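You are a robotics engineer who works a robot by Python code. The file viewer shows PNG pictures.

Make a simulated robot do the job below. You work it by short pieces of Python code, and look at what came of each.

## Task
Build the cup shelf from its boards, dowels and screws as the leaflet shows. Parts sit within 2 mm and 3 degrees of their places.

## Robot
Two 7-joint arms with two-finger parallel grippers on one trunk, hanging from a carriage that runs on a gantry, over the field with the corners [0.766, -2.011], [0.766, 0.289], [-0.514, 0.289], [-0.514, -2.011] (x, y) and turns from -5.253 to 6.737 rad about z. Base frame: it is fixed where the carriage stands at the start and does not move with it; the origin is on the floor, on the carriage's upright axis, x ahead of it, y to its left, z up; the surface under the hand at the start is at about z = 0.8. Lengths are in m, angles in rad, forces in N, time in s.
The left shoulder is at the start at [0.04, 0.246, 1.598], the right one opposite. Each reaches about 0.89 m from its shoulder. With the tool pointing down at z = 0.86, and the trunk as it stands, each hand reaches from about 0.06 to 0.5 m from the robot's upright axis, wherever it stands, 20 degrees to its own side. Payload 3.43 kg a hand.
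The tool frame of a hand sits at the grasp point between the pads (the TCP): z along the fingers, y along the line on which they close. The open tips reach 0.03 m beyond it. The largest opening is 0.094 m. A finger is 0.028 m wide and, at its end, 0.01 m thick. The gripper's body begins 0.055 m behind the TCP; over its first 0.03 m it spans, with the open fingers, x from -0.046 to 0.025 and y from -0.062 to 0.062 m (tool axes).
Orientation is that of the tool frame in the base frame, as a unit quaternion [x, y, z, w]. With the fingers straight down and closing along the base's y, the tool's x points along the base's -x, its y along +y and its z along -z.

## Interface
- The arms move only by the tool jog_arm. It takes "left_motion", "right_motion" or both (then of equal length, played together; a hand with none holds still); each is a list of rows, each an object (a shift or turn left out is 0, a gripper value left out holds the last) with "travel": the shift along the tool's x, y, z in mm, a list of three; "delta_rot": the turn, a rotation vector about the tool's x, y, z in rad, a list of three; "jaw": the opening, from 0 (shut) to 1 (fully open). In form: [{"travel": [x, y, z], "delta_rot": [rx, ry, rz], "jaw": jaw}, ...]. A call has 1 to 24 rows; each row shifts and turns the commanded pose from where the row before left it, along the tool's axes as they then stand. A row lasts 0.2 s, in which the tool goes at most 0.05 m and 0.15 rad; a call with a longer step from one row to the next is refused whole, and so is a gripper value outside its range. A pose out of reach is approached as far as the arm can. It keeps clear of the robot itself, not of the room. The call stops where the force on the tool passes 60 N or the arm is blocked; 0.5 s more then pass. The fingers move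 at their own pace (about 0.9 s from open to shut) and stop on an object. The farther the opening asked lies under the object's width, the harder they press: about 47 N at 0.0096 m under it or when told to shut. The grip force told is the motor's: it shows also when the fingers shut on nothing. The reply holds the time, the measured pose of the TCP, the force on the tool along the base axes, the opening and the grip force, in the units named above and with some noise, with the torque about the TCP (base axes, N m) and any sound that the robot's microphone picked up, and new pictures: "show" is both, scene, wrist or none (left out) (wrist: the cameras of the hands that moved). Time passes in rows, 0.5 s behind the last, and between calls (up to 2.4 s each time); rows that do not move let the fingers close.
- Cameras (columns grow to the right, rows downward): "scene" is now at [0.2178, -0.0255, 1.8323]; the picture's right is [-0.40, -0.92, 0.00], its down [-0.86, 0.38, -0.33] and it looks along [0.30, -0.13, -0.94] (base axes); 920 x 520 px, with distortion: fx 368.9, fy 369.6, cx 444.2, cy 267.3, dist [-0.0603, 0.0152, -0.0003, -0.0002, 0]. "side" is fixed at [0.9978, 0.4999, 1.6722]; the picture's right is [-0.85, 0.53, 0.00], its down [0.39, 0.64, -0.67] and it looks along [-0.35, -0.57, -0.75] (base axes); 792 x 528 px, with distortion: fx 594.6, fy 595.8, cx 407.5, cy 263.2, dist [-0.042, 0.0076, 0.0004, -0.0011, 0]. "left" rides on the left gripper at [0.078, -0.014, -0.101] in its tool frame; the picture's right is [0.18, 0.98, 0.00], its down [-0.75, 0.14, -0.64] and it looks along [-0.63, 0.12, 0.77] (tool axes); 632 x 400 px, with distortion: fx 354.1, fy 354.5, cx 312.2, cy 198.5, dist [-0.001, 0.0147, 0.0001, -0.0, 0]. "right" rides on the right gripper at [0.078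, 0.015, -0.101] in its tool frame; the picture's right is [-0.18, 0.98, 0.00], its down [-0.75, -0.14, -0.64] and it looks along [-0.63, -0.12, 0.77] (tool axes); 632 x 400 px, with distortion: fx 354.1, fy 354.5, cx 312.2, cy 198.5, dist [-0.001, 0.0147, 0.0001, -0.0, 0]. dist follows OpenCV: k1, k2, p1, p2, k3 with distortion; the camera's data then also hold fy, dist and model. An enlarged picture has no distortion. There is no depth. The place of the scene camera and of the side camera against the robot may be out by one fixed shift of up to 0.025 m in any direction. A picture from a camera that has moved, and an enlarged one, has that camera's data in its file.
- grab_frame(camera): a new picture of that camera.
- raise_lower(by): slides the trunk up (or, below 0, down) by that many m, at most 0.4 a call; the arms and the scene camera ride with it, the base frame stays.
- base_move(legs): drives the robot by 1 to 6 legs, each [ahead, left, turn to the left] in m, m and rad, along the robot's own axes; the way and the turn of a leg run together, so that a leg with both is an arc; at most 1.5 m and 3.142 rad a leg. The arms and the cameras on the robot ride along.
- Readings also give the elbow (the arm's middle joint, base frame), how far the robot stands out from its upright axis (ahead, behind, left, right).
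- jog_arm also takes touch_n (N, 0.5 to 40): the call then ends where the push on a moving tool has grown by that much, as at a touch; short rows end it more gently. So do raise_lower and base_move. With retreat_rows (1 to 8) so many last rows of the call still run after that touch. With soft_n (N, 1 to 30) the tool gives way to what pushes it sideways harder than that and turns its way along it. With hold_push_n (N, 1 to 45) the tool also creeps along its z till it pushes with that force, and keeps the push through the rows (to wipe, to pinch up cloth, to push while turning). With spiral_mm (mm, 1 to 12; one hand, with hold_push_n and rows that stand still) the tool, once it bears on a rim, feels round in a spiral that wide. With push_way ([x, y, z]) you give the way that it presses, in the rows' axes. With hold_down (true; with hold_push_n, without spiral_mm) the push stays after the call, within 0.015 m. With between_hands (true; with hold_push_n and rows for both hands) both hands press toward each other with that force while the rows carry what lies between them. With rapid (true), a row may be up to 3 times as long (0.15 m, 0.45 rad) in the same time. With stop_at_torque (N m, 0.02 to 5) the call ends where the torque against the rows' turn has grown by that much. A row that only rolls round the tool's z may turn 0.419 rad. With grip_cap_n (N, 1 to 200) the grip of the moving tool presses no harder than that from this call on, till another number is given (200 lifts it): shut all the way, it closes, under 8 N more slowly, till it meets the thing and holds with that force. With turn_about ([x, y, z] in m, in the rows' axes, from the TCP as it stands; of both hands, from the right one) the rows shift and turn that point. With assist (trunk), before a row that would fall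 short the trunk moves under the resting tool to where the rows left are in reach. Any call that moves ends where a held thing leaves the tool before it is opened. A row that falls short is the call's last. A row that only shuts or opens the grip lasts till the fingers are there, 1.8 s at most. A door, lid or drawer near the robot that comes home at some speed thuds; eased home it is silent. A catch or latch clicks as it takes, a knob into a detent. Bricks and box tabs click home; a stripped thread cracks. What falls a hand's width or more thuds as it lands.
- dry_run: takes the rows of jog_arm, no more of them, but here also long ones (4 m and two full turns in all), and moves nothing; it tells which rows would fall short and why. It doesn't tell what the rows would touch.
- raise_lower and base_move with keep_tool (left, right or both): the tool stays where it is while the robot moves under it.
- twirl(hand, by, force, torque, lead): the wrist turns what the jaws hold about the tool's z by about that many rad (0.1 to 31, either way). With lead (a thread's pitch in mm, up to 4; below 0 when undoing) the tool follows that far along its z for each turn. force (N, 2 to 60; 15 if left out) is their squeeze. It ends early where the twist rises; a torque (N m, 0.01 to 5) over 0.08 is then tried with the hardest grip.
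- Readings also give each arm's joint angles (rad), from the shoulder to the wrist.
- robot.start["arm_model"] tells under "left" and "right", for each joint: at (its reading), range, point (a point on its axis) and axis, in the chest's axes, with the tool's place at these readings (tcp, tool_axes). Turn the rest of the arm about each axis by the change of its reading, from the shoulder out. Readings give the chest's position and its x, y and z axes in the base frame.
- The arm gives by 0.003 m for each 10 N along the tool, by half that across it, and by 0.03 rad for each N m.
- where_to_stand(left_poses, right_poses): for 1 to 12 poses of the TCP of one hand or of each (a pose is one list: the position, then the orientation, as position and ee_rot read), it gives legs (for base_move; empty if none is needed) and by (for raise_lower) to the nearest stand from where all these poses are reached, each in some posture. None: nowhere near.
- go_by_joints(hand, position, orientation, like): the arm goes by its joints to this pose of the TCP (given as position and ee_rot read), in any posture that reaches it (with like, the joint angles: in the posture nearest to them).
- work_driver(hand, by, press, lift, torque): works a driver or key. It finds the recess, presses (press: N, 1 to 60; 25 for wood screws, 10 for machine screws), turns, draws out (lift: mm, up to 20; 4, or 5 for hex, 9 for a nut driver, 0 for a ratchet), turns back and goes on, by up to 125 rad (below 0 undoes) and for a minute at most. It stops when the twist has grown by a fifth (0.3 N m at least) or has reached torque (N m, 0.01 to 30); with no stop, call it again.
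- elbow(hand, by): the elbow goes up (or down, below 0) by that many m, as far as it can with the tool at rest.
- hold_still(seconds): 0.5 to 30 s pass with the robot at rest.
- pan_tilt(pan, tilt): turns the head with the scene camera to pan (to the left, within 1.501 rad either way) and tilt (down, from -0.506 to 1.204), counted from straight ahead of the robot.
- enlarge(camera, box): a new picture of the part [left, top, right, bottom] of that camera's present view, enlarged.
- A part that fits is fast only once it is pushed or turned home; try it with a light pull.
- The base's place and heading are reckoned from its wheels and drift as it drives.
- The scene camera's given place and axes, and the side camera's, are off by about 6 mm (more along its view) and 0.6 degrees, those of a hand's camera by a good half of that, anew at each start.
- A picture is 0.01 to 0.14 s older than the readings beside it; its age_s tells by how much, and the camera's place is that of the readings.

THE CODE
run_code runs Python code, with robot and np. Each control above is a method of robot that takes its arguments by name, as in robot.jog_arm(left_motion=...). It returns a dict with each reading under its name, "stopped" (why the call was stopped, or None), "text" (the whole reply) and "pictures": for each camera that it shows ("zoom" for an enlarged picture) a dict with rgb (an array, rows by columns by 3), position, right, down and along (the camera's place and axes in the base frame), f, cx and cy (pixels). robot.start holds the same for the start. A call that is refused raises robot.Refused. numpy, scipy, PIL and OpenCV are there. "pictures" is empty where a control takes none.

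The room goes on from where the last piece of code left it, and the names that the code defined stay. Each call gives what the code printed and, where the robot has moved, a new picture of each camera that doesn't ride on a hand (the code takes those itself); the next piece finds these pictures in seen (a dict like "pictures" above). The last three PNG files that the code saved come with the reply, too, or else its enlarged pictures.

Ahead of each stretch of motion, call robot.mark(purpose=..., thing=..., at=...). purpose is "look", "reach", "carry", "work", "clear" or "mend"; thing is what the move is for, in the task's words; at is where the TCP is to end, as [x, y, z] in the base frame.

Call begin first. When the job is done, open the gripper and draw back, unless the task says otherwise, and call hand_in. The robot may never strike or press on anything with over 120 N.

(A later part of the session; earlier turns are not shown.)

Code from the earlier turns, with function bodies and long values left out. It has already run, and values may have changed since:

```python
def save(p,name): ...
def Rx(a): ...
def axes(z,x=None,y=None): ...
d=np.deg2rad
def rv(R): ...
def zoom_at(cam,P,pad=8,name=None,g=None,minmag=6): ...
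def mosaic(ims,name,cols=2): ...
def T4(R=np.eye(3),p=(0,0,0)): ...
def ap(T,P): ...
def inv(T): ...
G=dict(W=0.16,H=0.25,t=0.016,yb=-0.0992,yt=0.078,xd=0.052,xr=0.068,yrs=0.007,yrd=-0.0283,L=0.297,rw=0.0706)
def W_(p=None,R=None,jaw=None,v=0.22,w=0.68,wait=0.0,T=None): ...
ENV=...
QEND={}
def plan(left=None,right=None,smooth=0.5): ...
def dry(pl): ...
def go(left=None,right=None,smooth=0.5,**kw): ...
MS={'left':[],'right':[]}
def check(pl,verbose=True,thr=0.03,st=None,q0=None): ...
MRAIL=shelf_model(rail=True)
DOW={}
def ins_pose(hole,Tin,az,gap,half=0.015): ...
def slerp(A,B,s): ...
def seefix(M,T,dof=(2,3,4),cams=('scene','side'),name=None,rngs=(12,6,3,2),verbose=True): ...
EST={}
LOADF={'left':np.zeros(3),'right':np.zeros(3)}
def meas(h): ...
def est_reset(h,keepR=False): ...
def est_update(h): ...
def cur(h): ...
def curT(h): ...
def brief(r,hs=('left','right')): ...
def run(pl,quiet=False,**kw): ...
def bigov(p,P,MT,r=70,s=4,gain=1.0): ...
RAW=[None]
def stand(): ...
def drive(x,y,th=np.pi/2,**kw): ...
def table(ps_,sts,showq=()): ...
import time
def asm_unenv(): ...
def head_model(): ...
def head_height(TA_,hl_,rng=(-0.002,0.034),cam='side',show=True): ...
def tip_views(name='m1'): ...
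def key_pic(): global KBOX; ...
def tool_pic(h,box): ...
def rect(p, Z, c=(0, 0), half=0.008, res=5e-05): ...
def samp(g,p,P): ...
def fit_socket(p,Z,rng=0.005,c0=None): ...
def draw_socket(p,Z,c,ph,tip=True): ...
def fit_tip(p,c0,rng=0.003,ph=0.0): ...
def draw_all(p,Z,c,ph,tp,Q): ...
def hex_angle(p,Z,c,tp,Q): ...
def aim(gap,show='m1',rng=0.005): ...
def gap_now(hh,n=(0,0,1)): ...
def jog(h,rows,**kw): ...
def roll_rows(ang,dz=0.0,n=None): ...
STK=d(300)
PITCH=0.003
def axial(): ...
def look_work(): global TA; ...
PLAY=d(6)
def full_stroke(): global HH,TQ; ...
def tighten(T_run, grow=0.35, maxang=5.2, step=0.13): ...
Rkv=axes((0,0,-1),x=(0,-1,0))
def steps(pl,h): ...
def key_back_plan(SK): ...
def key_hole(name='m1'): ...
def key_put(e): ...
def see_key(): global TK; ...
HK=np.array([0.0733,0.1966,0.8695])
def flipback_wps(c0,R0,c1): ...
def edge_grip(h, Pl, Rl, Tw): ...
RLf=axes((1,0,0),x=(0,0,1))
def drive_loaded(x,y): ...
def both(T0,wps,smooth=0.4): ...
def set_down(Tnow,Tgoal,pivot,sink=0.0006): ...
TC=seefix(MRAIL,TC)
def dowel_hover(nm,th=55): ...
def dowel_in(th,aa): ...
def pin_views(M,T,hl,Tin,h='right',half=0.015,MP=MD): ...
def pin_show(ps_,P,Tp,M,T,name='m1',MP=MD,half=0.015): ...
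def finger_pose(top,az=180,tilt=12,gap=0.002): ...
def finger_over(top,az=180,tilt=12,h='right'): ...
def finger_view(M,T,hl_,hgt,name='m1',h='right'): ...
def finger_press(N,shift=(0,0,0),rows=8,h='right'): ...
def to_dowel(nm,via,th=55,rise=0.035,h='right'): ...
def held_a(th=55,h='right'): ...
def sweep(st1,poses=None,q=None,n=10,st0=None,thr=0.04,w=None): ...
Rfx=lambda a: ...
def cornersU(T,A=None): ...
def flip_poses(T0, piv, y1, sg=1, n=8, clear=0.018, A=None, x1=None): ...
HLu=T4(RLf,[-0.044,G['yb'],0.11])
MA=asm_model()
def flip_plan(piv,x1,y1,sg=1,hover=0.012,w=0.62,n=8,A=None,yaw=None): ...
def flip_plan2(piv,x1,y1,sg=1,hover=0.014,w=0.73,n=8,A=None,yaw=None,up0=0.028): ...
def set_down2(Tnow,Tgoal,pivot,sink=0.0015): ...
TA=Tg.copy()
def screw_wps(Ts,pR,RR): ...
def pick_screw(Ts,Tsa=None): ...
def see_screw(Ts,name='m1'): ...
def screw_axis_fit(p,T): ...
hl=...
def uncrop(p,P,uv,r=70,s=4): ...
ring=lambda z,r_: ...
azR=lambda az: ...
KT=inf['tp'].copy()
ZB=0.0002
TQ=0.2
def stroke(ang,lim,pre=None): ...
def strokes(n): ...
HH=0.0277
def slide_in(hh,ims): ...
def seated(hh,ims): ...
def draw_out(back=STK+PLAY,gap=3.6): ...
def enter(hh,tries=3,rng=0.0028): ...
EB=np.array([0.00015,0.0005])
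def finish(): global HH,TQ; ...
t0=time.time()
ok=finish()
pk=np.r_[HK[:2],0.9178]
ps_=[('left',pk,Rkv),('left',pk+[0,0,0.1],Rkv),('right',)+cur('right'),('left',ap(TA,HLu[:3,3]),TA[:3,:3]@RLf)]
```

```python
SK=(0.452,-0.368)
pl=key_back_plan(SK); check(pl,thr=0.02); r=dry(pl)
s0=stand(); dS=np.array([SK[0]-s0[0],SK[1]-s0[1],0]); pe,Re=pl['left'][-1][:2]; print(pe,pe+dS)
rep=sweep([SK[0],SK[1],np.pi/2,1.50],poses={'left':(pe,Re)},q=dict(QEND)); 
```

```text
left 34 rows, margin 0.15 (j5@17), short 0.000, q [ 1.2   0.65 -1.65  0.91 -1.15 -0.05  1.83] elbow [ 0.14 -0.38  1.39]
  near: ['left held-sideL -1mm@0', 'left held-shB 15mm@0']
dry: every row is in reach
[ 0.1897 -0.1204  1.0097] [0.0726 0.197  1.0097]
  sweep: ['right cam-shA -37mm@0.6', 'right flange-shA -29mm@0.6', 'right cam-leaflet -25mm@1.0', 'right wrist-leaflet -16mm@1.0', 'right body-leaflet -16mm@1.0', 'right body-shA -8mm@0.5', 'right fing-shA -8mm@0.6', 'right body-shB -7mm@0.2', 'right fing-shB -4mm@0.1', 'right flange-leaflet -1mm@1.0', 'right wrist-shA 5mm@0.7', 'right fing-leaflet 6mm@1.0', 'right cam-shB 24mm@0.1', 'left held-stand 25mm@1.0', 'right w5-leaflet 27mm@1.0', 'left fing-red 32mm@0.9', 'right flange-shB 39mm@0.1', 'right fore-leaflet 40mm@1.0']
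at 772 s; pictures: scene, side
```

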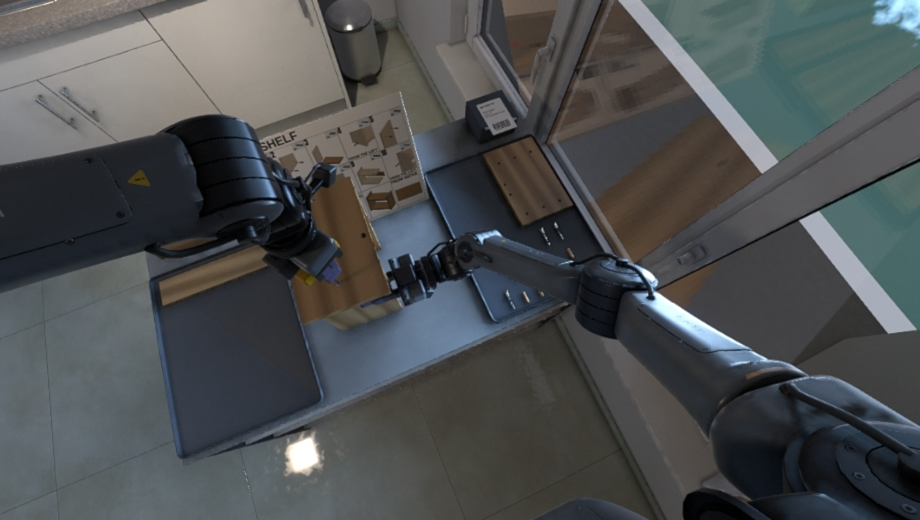

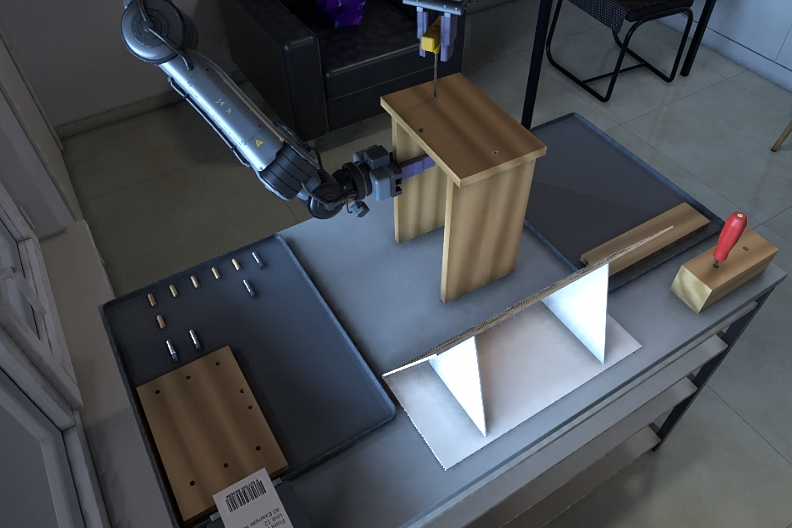

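```python
robot.mark(purpose='carry',thing='hex key',at=[float(HK[0]),float(HK[1]),0.918]); r=run(pl)
if not r['stopped']:
    r=drive(*SK,keep_tool='right'); e=key_hole('n1')
```

```text
left p [ 0.1911 -0.1228  1.0115] F [-0.2, 0.1, 0.4] T [0.02, -0.02, -0.01] w 0.0257 gf 47 q [ 1.34  0.64 -1.98  0.98 -1.01  0.14  2.  ] | off mm [ 1.5 -2.5  1.8] mrad [-6. -2.  1.]
   ['time: 780.7'] chest z 1.5013
left p [0.0683 0.1895 1.0105] F [0.0, 0.2, -1.3] T [0.02, 0.01, 0.02] w 0.0257 gf 47 q [ 1.34  0.64 -1.98  0.98 -1.01  0.14  2.  ] | off mm [0. 0. 0.] mrad [0. 0. 0.]
right p [ 0.5486 -0.2262  0.9958] F [2.5, 1.2, -0.4] T [0.08, 0.45, -0.36] w 0.0202 gf 47 q [-0.13  0.87 -1.05  1.64 -0.43  0.83 -0.05] | off mm [ 0.5  0.2 -0.1] mrad [0. 0. 0.]
   ['time: 788.8'] chest z 1.5011
   stand [ 0.4526 -0.3736  1.5762  1.5011]
hole - tip mm [  5.3   9.5 -31. ] by pose [  4.8   8.5 -31. ]
at 789 s; pictures: scene, side, n1.png
```

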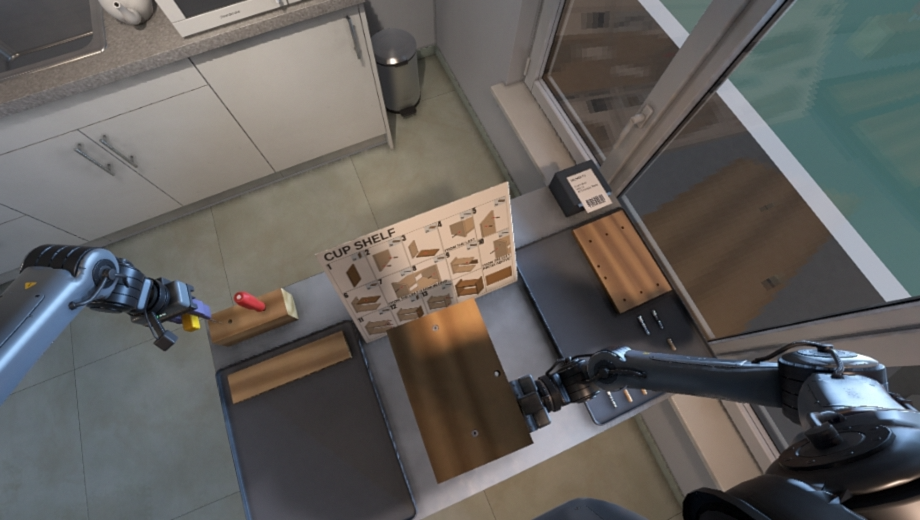

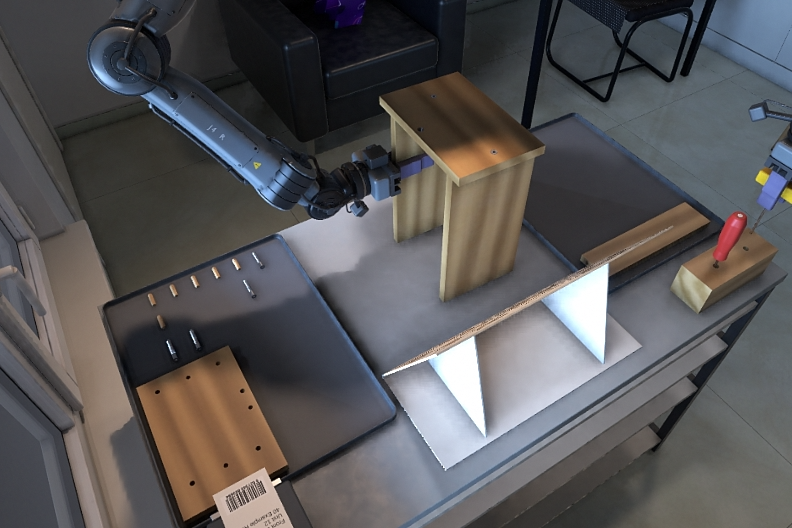

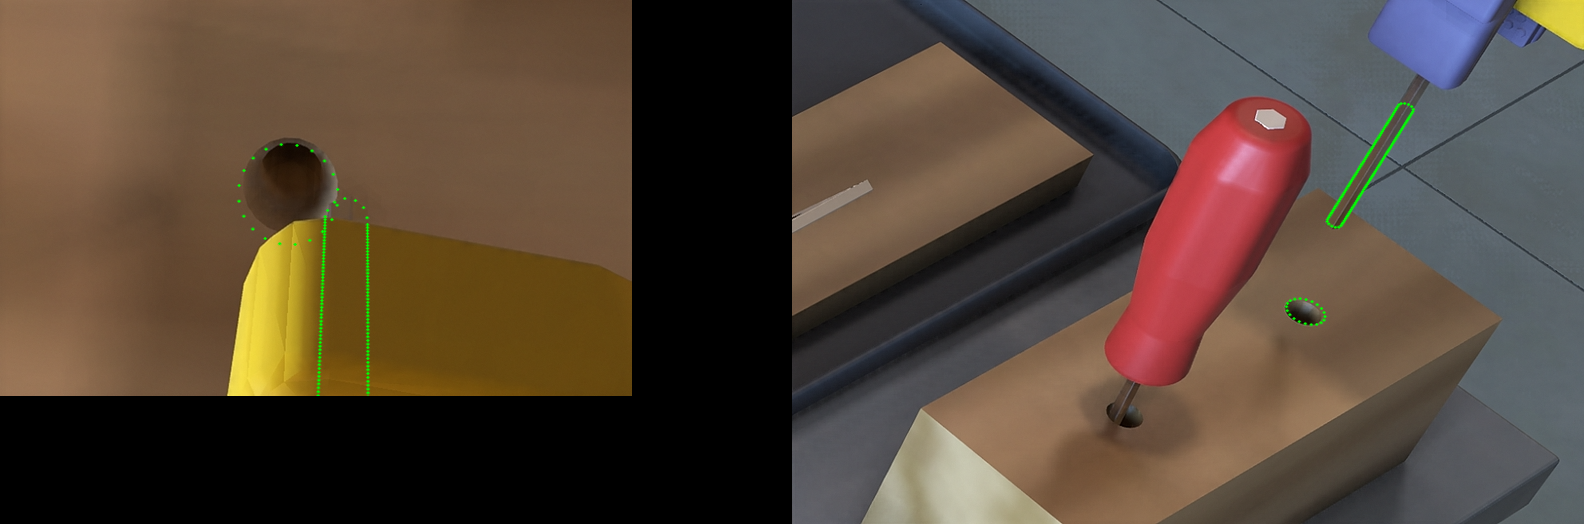

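```python
e=np.array([0.005,0.0086,-0.031]); p0,R0=cur('left'); t=p0+[e[0],e[1],0]; t[2]=0.9178
r=dry(plan(left=[W_([t[0],t[1],p0[2]-0.018]),W_(t-[0,0,0.002])]))
if 'every row' in r['text']:
    ok=key_put(e); print(ok)
    if ok:
        TK=see_key(); ENV['key']=(TK,np.array([-0.0375,-0.01,0]),np.array([0.0375,0.01,0.025]))
        SF=(0.53,-0.535); rep=sweep([SF[0],SF[1],np.pi/2,1.50])
        if all(v[0]>0.012 for k,v in rep.items() if k[0]=='left'):
            robot.mark(purpose='reach',thing='bottom shelf (to turn the work over)',at=[float(v) for v in ap(TA,HLu[:3,3])]); r=drive(*SF,keep_tool='right'); look_work()
```

```text
dry: every row is in reach
left p [0.0741 0.198  0.9183] F [0.2, 0.7, -1.1] T [-0.02, -0.01, 0.0] w 0.0257 gf 47 q [ 1.11  0.32 -2.09  0.38 -0.87  0.38  1.9 ] | off mm [ 0.8 -0.1  0.5] mrad [0. 2. 0.]
   ['time: 791.0'] chest z 1.5011
left p [0.0727 0.1986 1.0087] F [-0.3, -0.8, 0.7] T [-0.02, 0.03, -0.01] w 0.0467 gf 0 q [ 1.32  0.6  -1.94  0.9  -1.03  0.14  1.96] | off mm [-0.5  0.5  0.9] mrad [ 0. -0.  1.]
   ['time: 793.9'] chest z 1.5013
True
   side 77 pts, median |e| 0.21 px
   scene 70 pts, median |e| 0.19 px
   left 84 pts, median |e| 0.10 px
  pose [0.0739 0.1972 0.9352] euler zyx deg [ -89.2    -0.04 -176.57]
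  sweep: ['right fing-shB -7mm@0.1', 'right body-shB 12mm@0.0', 'left fing-red 16mm@0.3', 'right cam-shB 38mm@0.0']
left p [0.1562 0.0399 1.0082] F [-1.1, -0.3, 0.1] T [0.04, -0.01, -0.02] w 0.0467 gf 0 q [ 1.32  0.6  -1.95  0.9  -1.03  0.14  1.96] | off mm [0. 0. 0.] mrad [0. 0. 0.]
right p [ 0.549  -0.2276  0.9955] F [0.8, 0.8, -0.6] T [0.01, 0.62, 0.06] w 0.0202 gf 47 q [ 0.21  0.58 -1.04  1.36 -0.56  0.78  0.1 ] | off mm [0. 0. 0.] mrad [0. 0. 0.]
   ['time: 798.1'] chest z 1.5019
   stand [ 0.5332 -0.5351  1.5652  1.5019]
at 799 s; pictures: scene, side, m1.png
```

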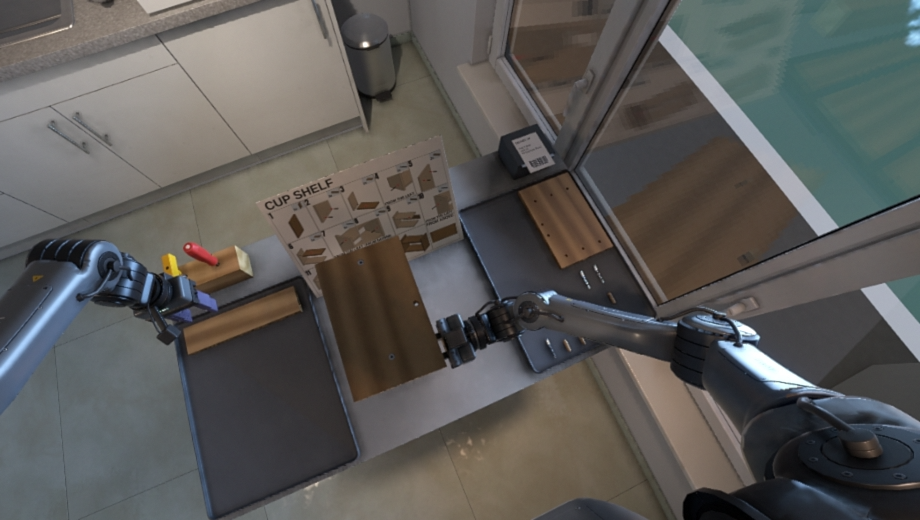

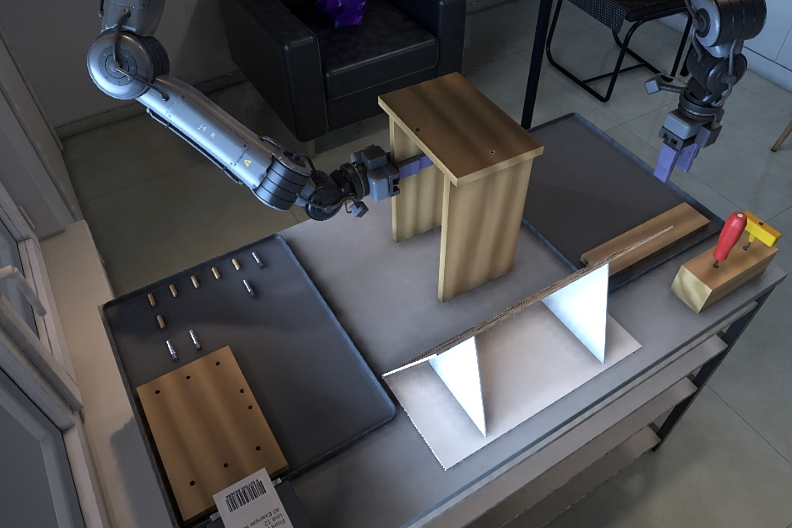

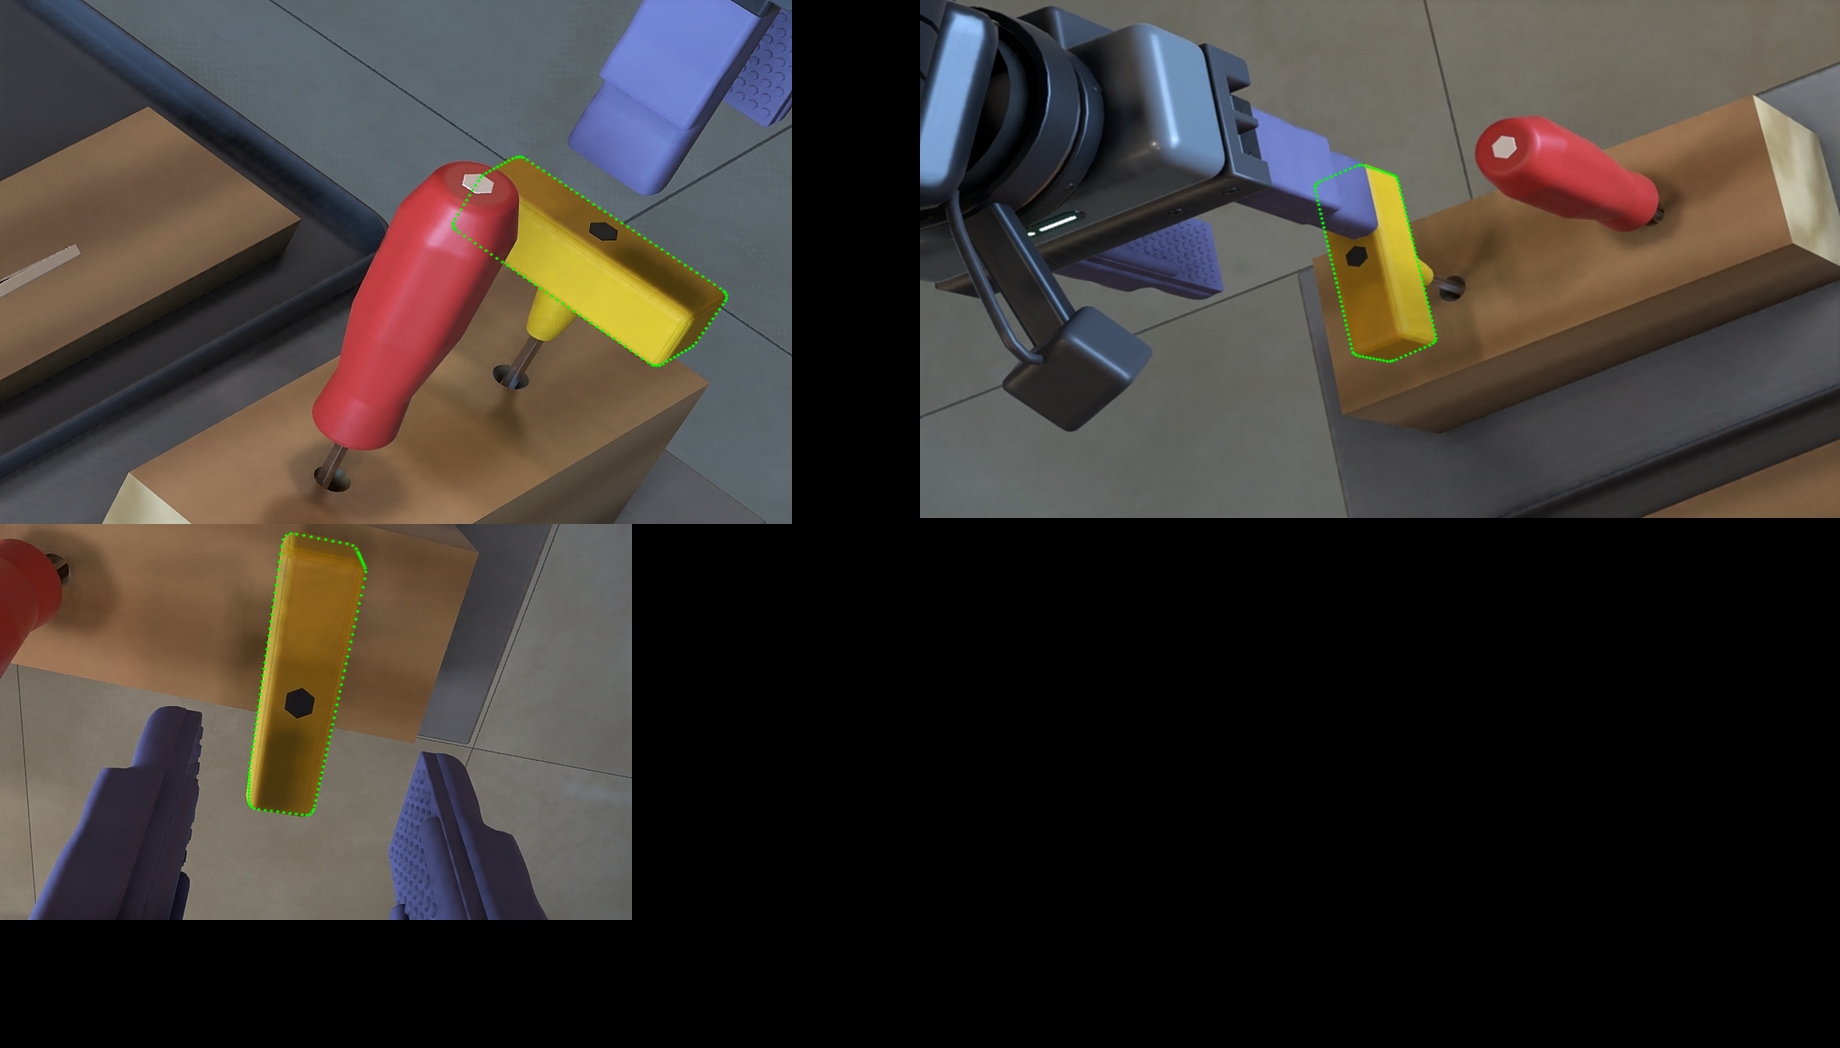

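```python
print(TA[:3,3],np.rad2deg(rv(TA[:3,:3]@Rx(np.pi)))); print(MRAIL); print(np.round(TC,4)); print(G); print({k:np.round(v['T'][:3,3],4).tolist() for k,v in DOW.items()},np.round(DOW['m5']['T'],3))
TC=seefix(MRAIL,TC,name='n1')
Eb=ap(TC,[[0,0,0.1485],[0,0,-0.1485]]); print(Eb)
ims=[]
for c in ('side','scene'):
    for E_ in Eb: p=zoom_at(c,[E_],5); ims.append(bigov(p,[E_],[(MRAIL,TC)],r=180,s=1,gain=1.5))
mosaic(ims,'n2',4)
```

```text
[ 0.5165 -0.1479  1.0976] [-0.0765 -0.001  -2.3769]
{'boxes': [([-0.0353, -0.008, -0.1485], [0.0353, 0.008, 0.1485])], 'holes': [((-0.01765, 0, -0.1485), 0.004, 2, -1), ((-0.01765, 0, 0.1485), 0.004, 2, 1), ((0.01765, 0, -0.1485), 0.0025, 2, -1), ((0.01765, 0, 0.1485), 0.0025, 2, 1)]}
[[ 0.0121  0.      0.9999  0.1619]
 [ 0.9999  0.     -0.0121  0.0509]
 [ 0.      1.      0.      0.812 ]
 [ 0.      0.      0.      1.    ]]
{'W': 0.16, 'H': 0.25, 't': 0.016, 'yb': -0.0992, 'yt': 0.078, 'xd': 0.052, 'xr': 0.068, 'yrs': 0.007, 'yrd': -0.0283, 'L': 0.297, 'rw': 0.0706}
{'f1': [0.8942, -0.1929, 0.808], 'f2': [0.9361, -0.1929, 0.808], 'm5': [1.062, -0.273, 0.808], 'n1': [0.894, -0.3331, 0.808], 'n2': [0.936, -0.3331, 0.808], 'n3': [0.9781, -0.3331, 0.808], 'n4': [1.0201, -0.3331, 0.808], 'n5': [1.062, -0.3332, 0.808]} [[ 1.     0.     0.006  1.062]
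 [-0.006  0.     1.    -0.273]
 [ 0.    -1.     0.     0.808]
 [ 0.     0.     0.     1.   ]]
   scene 136 pts, median |e| 0.33 px
   side 107 pts, median |e| 0.18 px
  pose [0.162  0.0507 0.812 ] euler zyx deg [89.34  0.   90.  ]
[[0.3105 0.049  0.812 ]
 [0.0135 0.0524 0.812 ]]
at 799 s; pictures: n1.png, n2.png
```

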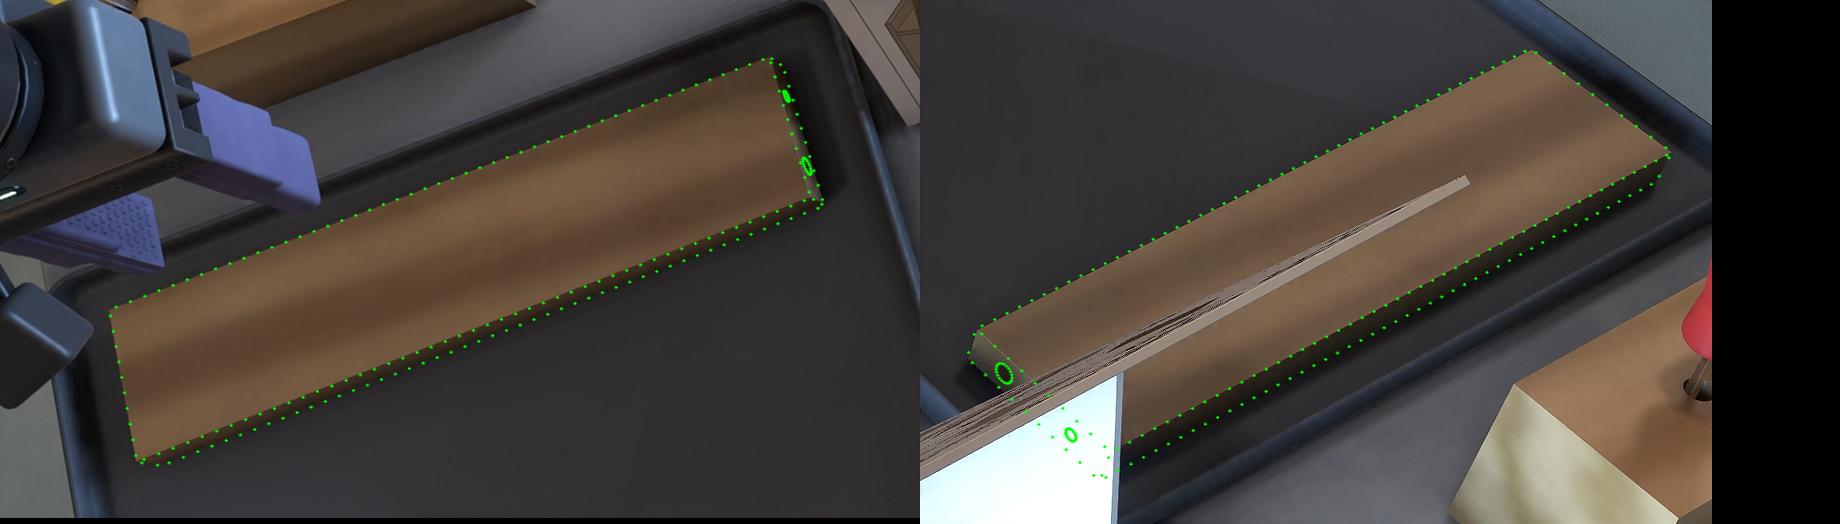

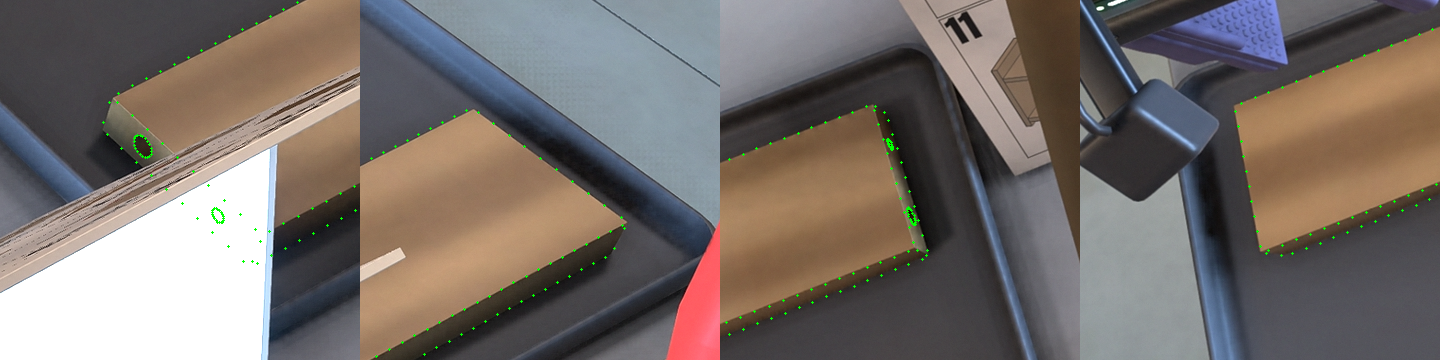

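```python
TAg=T4(np.eye(3),[0.544,-0.237,0.816]); hR_=ap(TAg,[G['xr'],G['yrd'],0]); Ti=dowel_in(55,0.0055)
Rdn=axes([0,0,-1],x=[1,0,0]); YR=(G['yrs']+G['yrd'])/2
ps_=[('right',)+dowel_hover('m5'),('right',)+ins_pose(hR_,Ti,d(195),0.0),('right',)+finger_pose(hR_+[0,0,0.02],200,25),('left',ap(TAg,[0.046,YR,0.15]),RLf),('left',ap(TAg,[-0.12,YR,0.18]),RLf)]
table(ps_,[(0.533,-0.535,1.50)],showq=(0,1,2,3))
ps_=[('left',np.array([x_,0.051,0.835]),Rdn) for x_ in (0.162,0.2)]
table(ps_,[(0.40,-0.42,1.50),(0.35,-0.42,1.50),(0.38,-0.38,1.50),(0.42,-0.36,1.50),(0.42,-0.45,1.45)],showq=(0,))
```

```text
(0.533, -0.535, 1.5) [0.74 0.87 0.81 0.6  0.57]
        0 [-0.42  0.87 -0.78  1.07  0.66  0.27 -1.96]
        1 [ 0.6   0.67 -1.61  1.46 -0.59 -0.03  0.21]
        2 [ 0.71  0.61 -1.72  1.55 -0.66 -0.24  0.3 ]
        3 [ 0.59  0.43 -1.93  1.25  0.44  0.73 -2.4 ]
(0.4, -0.42, 1.5) [0.45 0.41]
        0 [ 0.36  0.25 -0.4   0.9  -0.74 -1.03  2.54]
(0.35, -0.42, 1.5) [0.47 0.4 ]
        0 [ 1.    0.27 -2.01  0.86 -0.77 -0.08 -2.45]
(0.38, -0.38, 1.5) [0.42 0.55]
        0 [ 0.19  0.22 -0.3   1.11 -0.66 -1.14  2.46]
(0.42, -0.36, 1.5) [0.46 0.43]
        0 [ 0.1   0.26 -0.21  1.18 -0.7  -1.14  2.41]
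(0.42, -0.45, 1.45) [0.43 0.55]
        0 [ 0.38  0.23 -0.21  0.97 -0.86 -1.18  2.51]
at 799 s; pictures: none, as the robot has not moved
```

```python
HLu=T4(RLf,[-0.044,G['yb'],0.102]); gL=ap(TA,HLu[:3,3]); RgL=TA[:3,:3]@RLf; p0,R0=cur('left')
wL=[W_([0.27,0.0,1.0],slerp(R0,RgL,0.55)),W_(gL-0.10*RgL[:,2],RgL),W_(gL,v=0.12)]
pl=plan(left=wL,smooth=0.35); check(pl,thr=0.02); r=dry(pl)
if 'every row' in r['text']:
    r=run(pl); look_work()
    if not r['stopped']:
        r=go(left=edge_grip('left',HLu[:3,3],RLf,TA),smooth=0.1,grip_cap_n=200); brief(r,['right'])
        for h in MS: est_reset(h)
        look_work()
        for h in MS: print(h,np.round(1000*(inv(TA)@curT(h))[:3,3],1))
        piv=np.mean([(inv(TA)@curT(h))[:3,3] for h in MS],0); piv[0]=0
        asm_unenv(); pl1,pl2,Tg,Tend,ok=flip_plan2(piv,0.544,-0.247,sg=-1,yaw=0.0); print(ok,np.round(Tg,3))
```

```text
left 22 rows, margin 0.45 (j5@0), short 0.000, q [ 0.74  0.36 -1.61  0.68  0.03  1.27  0.76] elbow [ 0.2  -0.27  1.26]
  near: ['left fing-shA 15mm@20', 'left body-shA 19mm@21']
dry: every row is in reach
left p [ 0.4762 -0.0482  0.9944] F [-0.1, 0.3, -0.8] T [-0.02, 0.0, 0.04] w 0.0467 gf 0 q [ 0.74  0.35 -1.68  0.66  0.25  1.27  0.93] | off mm [-0.5 -1.1 -1.1] mrad [ 4. -0.  0.]
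   ['time: 803.7'] chest z 1.5024
left off centre mm 1.2 mrad [-4. -1. -1.]
left p [ 0.4772 -0.0476  0.9955] F [1.2, -1.2, -0.3] T [0.04, -0.03, -0.04] w 0.0201 gf 47 q [ 0.74  0.35 -1.68  0.68  0.24  1.26  0.93] | off mm [ 0.8 -0.6  0.8] mrad [-3.  3.  1.]
   ['time: 805.7'] chest z 1.5023
right p [ 0.5493 -0.2273  0.9963] F [1.1, 0.2, -0.3] T [0.03, 0.63, -0.1] w 0.0202 gf 47 q [ 0.21  0.57 -1.04  1.35 -0.56  0.8   0.09] | off mm [0.4 0.3 0.8] mrad [ 2. 16. -4.]
   ['time: 805.7'] chest z 1.5023
left [-44.1 -98.4 102.1]
right [ 35.6  78.2 101.5]
24 rows; lowest mm [27, 25, 27, 27, 26, 27, 27, 26, 31, 50, 73, 61, 46, 36, 29, 27, 28, 28, 27, 28, 24, 18, 15, 14] {} max step 0.145 rad 34 mm
left 28 rows, margin 0.21 (j3@22), short 0.000, q [ 0.55  0.5  -2.26  1.19  0.9   0.76 -2.25] elbow [ 0.15 -0.35  1.23]
right 28 rows, margin 0.67 (j4@16), short 0.000, q [ 0.61  0.41 -1.88  0.84  0.54  1.05 -2.17] elbow [ 0.89 -0.32  1.23]
  near: ['right cam-table 28mm@12']
dry: every row is in reach
True [[ 1.     0.     0.     0.544]
 [ 0.     1.     0.    -0.237]
 [ 0.     0.     1.     0.816]
 [ 0.     0.     0.     1.   ]]
at 806 s; pictures: scene, side, 2136_zoom.png, 2141_zoom.png, 2143_zoom.png
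```

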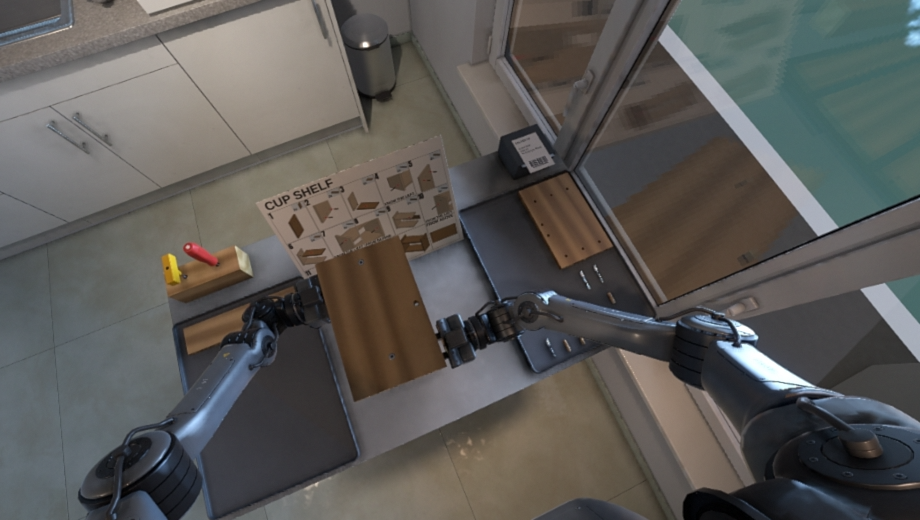

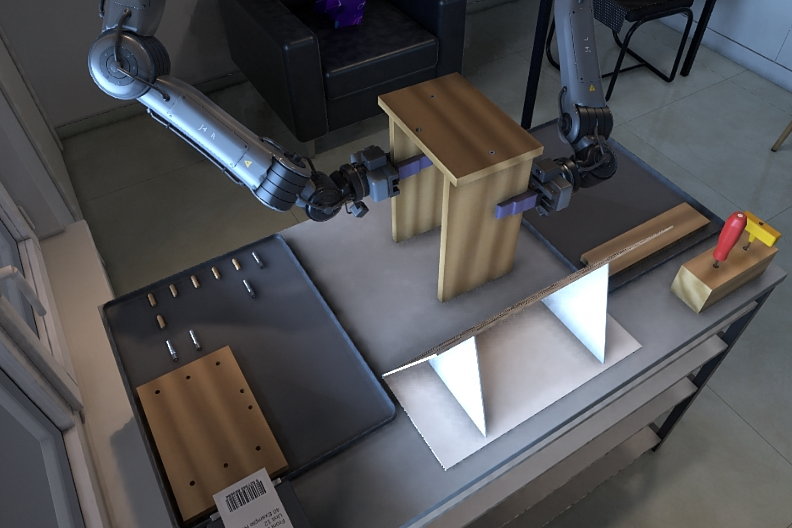

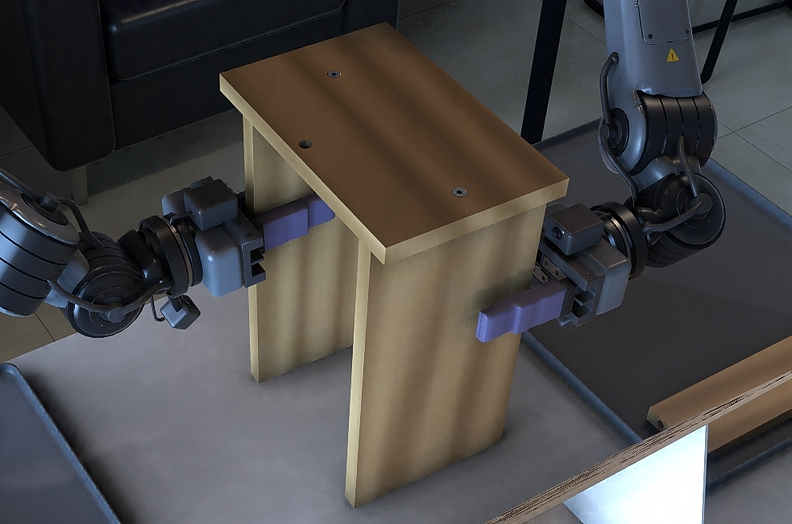

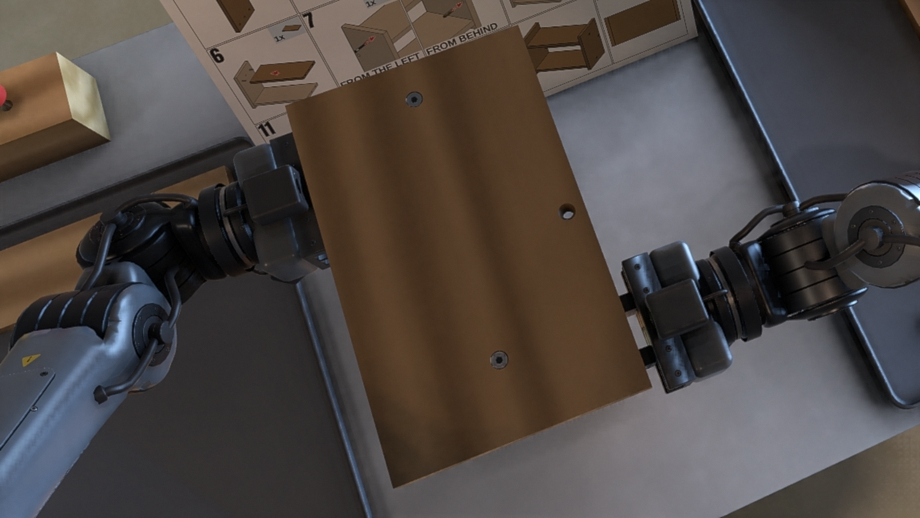

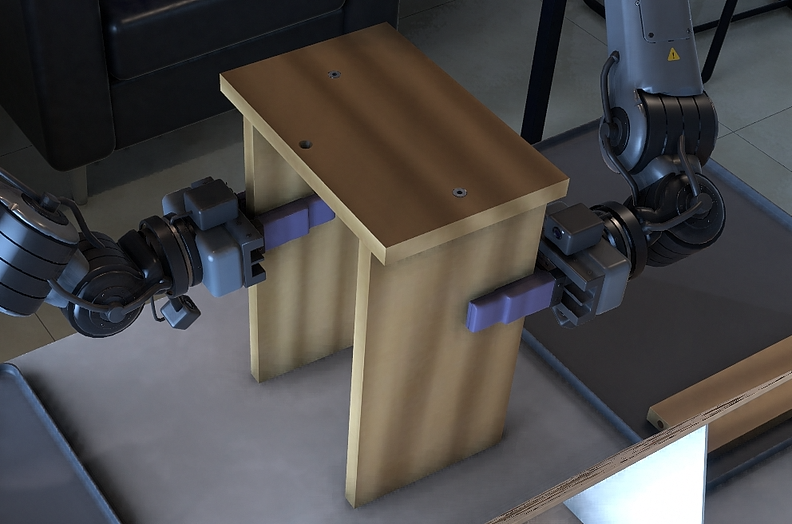

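```python
def do_flip(pl1,pl2,Tg,Tend,thing,W=7.8):
    global TA
    robot.mark(purpose='carry',thing=thing,at=[float(v) for v in pl2['right'][-1][0]])
    for h in MS: LOADF[h]=np.array([0,0,-W])
    r=run(pl1)
    if r['stopped']: return False
    r=run(pl2)
    if r['stopped']: return False
    TA=seefix(MA,Tend,dof=range(6),name='m1',rngs=(16,8,4,2)); e=TA[:3,3]-Tend[:3,3]; a=np.rad2deg(rv(TA[:3,:3]@Tg[:3,:3].T)); print(np.round(1000*e,1),np.round(a,2))
    if np.abs(e).max()>0.006 or np.abs(a).max()>2.5: return False
    r=set_down2(TA,Tg,piv,sink=0.003); TA=Tg.copy(); look_work(); print(TA[:3,3],np.round(np.rad2deg(rv(TA[:3,:3]@Tg[:3,:3].T)),2)); return True
ok=do_flip(pl1,pl2,Tg,Tend,'left side with both shelves (turn back)'); print(ok)
```

```text
left p [ 0.4759 -0.047   1.0243] F [-1.5, 1.2, -9.4] T [0.19, -0.2, -0.05] w 0.0201 gf 46 q [ 0.79  0.45 -1.7   0.87  0.24  1.17  0.95] | off mm [-1.3  0.6  0.8] mrad [ 4. -5.  0.]
right p [ 0.5494 -0.2273  1.0245] F [1.4, -0.6, -6.4] T [0.11, 0.36, -0.16] w 0.0202 gf 47 q [ 0.17  0.62 -0.99  1.48 -0.56  0.73  0.14] | off mm [ 0.  -0.   0.2] mrad [ 2. -8. -2.]
   ['time: 807.0'] chest z 1.5023
left p [ 0.4996 -0.3354  0.932 ] F [-0.4, -4.7, -9.2] T [-0.1, -0.44, 0.09] w 0.0201 gf 47 q [ 0.5   0.53 -2.15  1.22  0.77  0.82 -2.35] | off mm [-0.2 -0.1 -0.1] mrad [  2. -12.  -2.]
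right p [ 0.5822 -0.1588  0.9317] F [0.9, 2.9, -7.9] T [0.0, 0.54, -0.2] w 0.0202 gf 47 q [ 0.61  0.42 -1.9   0.85  0.57  1.05 -2.15] | off mm [ 2.6 -0.   0.2] mrad [-1. -3.  0.]
   ['time: 812.2'] chest z 1.5018
   scene 434 pts, median |e| 0.19 px
   side 450 pts, median |e| 0.20 px
  pose [ 0.5448 -0.2366  0.8304] euler zyx deg [-0.17 -0.09 -0.28]
[0.8 0.3 0.4] [-0.28 -0.09 -0.17]
left p [ 0.4986 -0.335   0.9185] F [-1.9, -4.2, 12.2] T [-0.11, 0.96, 0.3] w 0.0201 gf 46 q [ 0.46  0.51 -2.11  1.14  0.78  0.86 -2.33] | off mm [-0.8  1.9  4.3] mrad [-2. -7.  1.]
right p [ 0.5793 -0.1583  0.9175] F [4.4, -1.8, 14.0] T [-0.24, 0.78, 0.03] w 0.0201 gf 47 q [ 0.57  0.36 -1.86  0.73  0.56  1.1  -2.16] | off mm [0.5 0.5 3.1] mrad [ -2. -11.   2.]
   ['time: 813.7'] chest z 1.5024
[ 0.5431 -0.2358  0.8168] [-0.01 -0.02  0.23]
True
at 814 s; pictures: scene, side, m1.png
```

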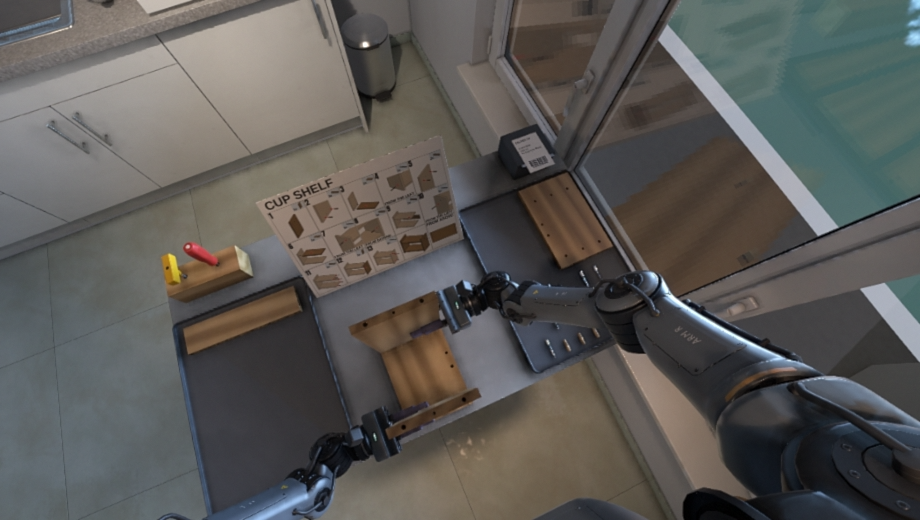

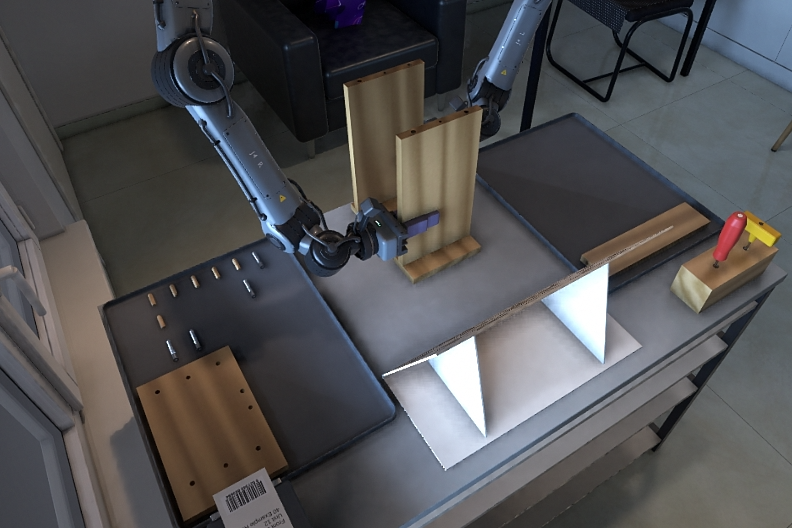

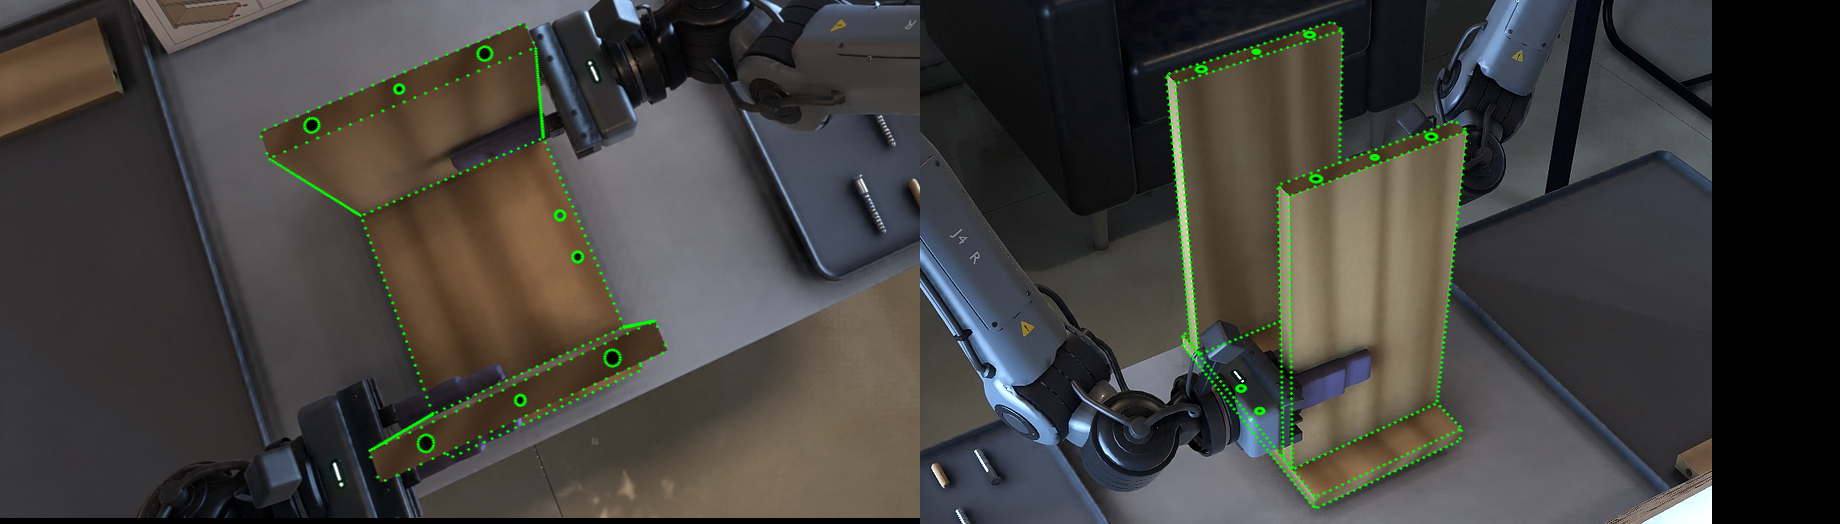

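```python
SR=(0.40,-0.42); s0=stand(); dS=np.array([SR[0]-s0[0],SR[1]-s0[1],0])
pL,RL=meas('left'); pR,RR=meas('right'); ph,Rh=dowel_hover('m5')
Rrl=axes([0,0,-1],x=TC[:3,2]); hovL=np.array([TC[0,3]-0.01,TC[1,3],0.905])-dS
wL=[W_(pL,v=0.015),W_(jaw=0.5,wait=0.4),W_(pL+[-0.10,0,0.0]),W_([0.33,-0.22,0.94],slerp(RL,Rrl,0.55),jaw=1.0),W_(hovL,Rrl)]
wR=[W_(pR,v=0.015),W_(jaw=0.45,wait=0.4),W_(pR+[0.11,0,0.0]),W_([0.87,-0.23,0.94],slerp(RR,Rh,0.45),jaw=0.28),W_(ph+[-0.02,-0.015,0.04],slerp(RR,Rh,0.93)),W_(ph+[0,0,0.012],Rh,v=0.15),W_(ph,v=0.05)]
pl=plan(left=wL,right=wR,smooth=0.35); check(pl,thr=0.025); r=dry(pl); print(hovL,ph)
```

```text
left 22 rows, margin 0.04 (j3@12), short 0.000, q [ 1.33  0.41 -2.41  1.26 -0.61  0.03 -2.18] elbow [ 0.17 -0.19  1.4 ]
right 22 rows, margin 0.43 (j5@17), short 0.000, q [-0.11  0.93 -1.43  0.96  0.95  0.05 -1.64] elbow [ 1.03 -0.52  1.28]
  near: ['left fing-shA 1mm@0', 'right fing-shB 1mm@0', 'right fing-trayR 6mm@21', 'right fing-table 10mm@21', 'right body-shB 10mm@0', 'right body-rimR 17mm@21', 'left body-shA 19mm@0']
dry: every row is in reach
[ 0.2852 -0.0643  0.905 ] [ 1.0619 -0.2991  0.8387]
at 814 s; pictures: scene, side
```

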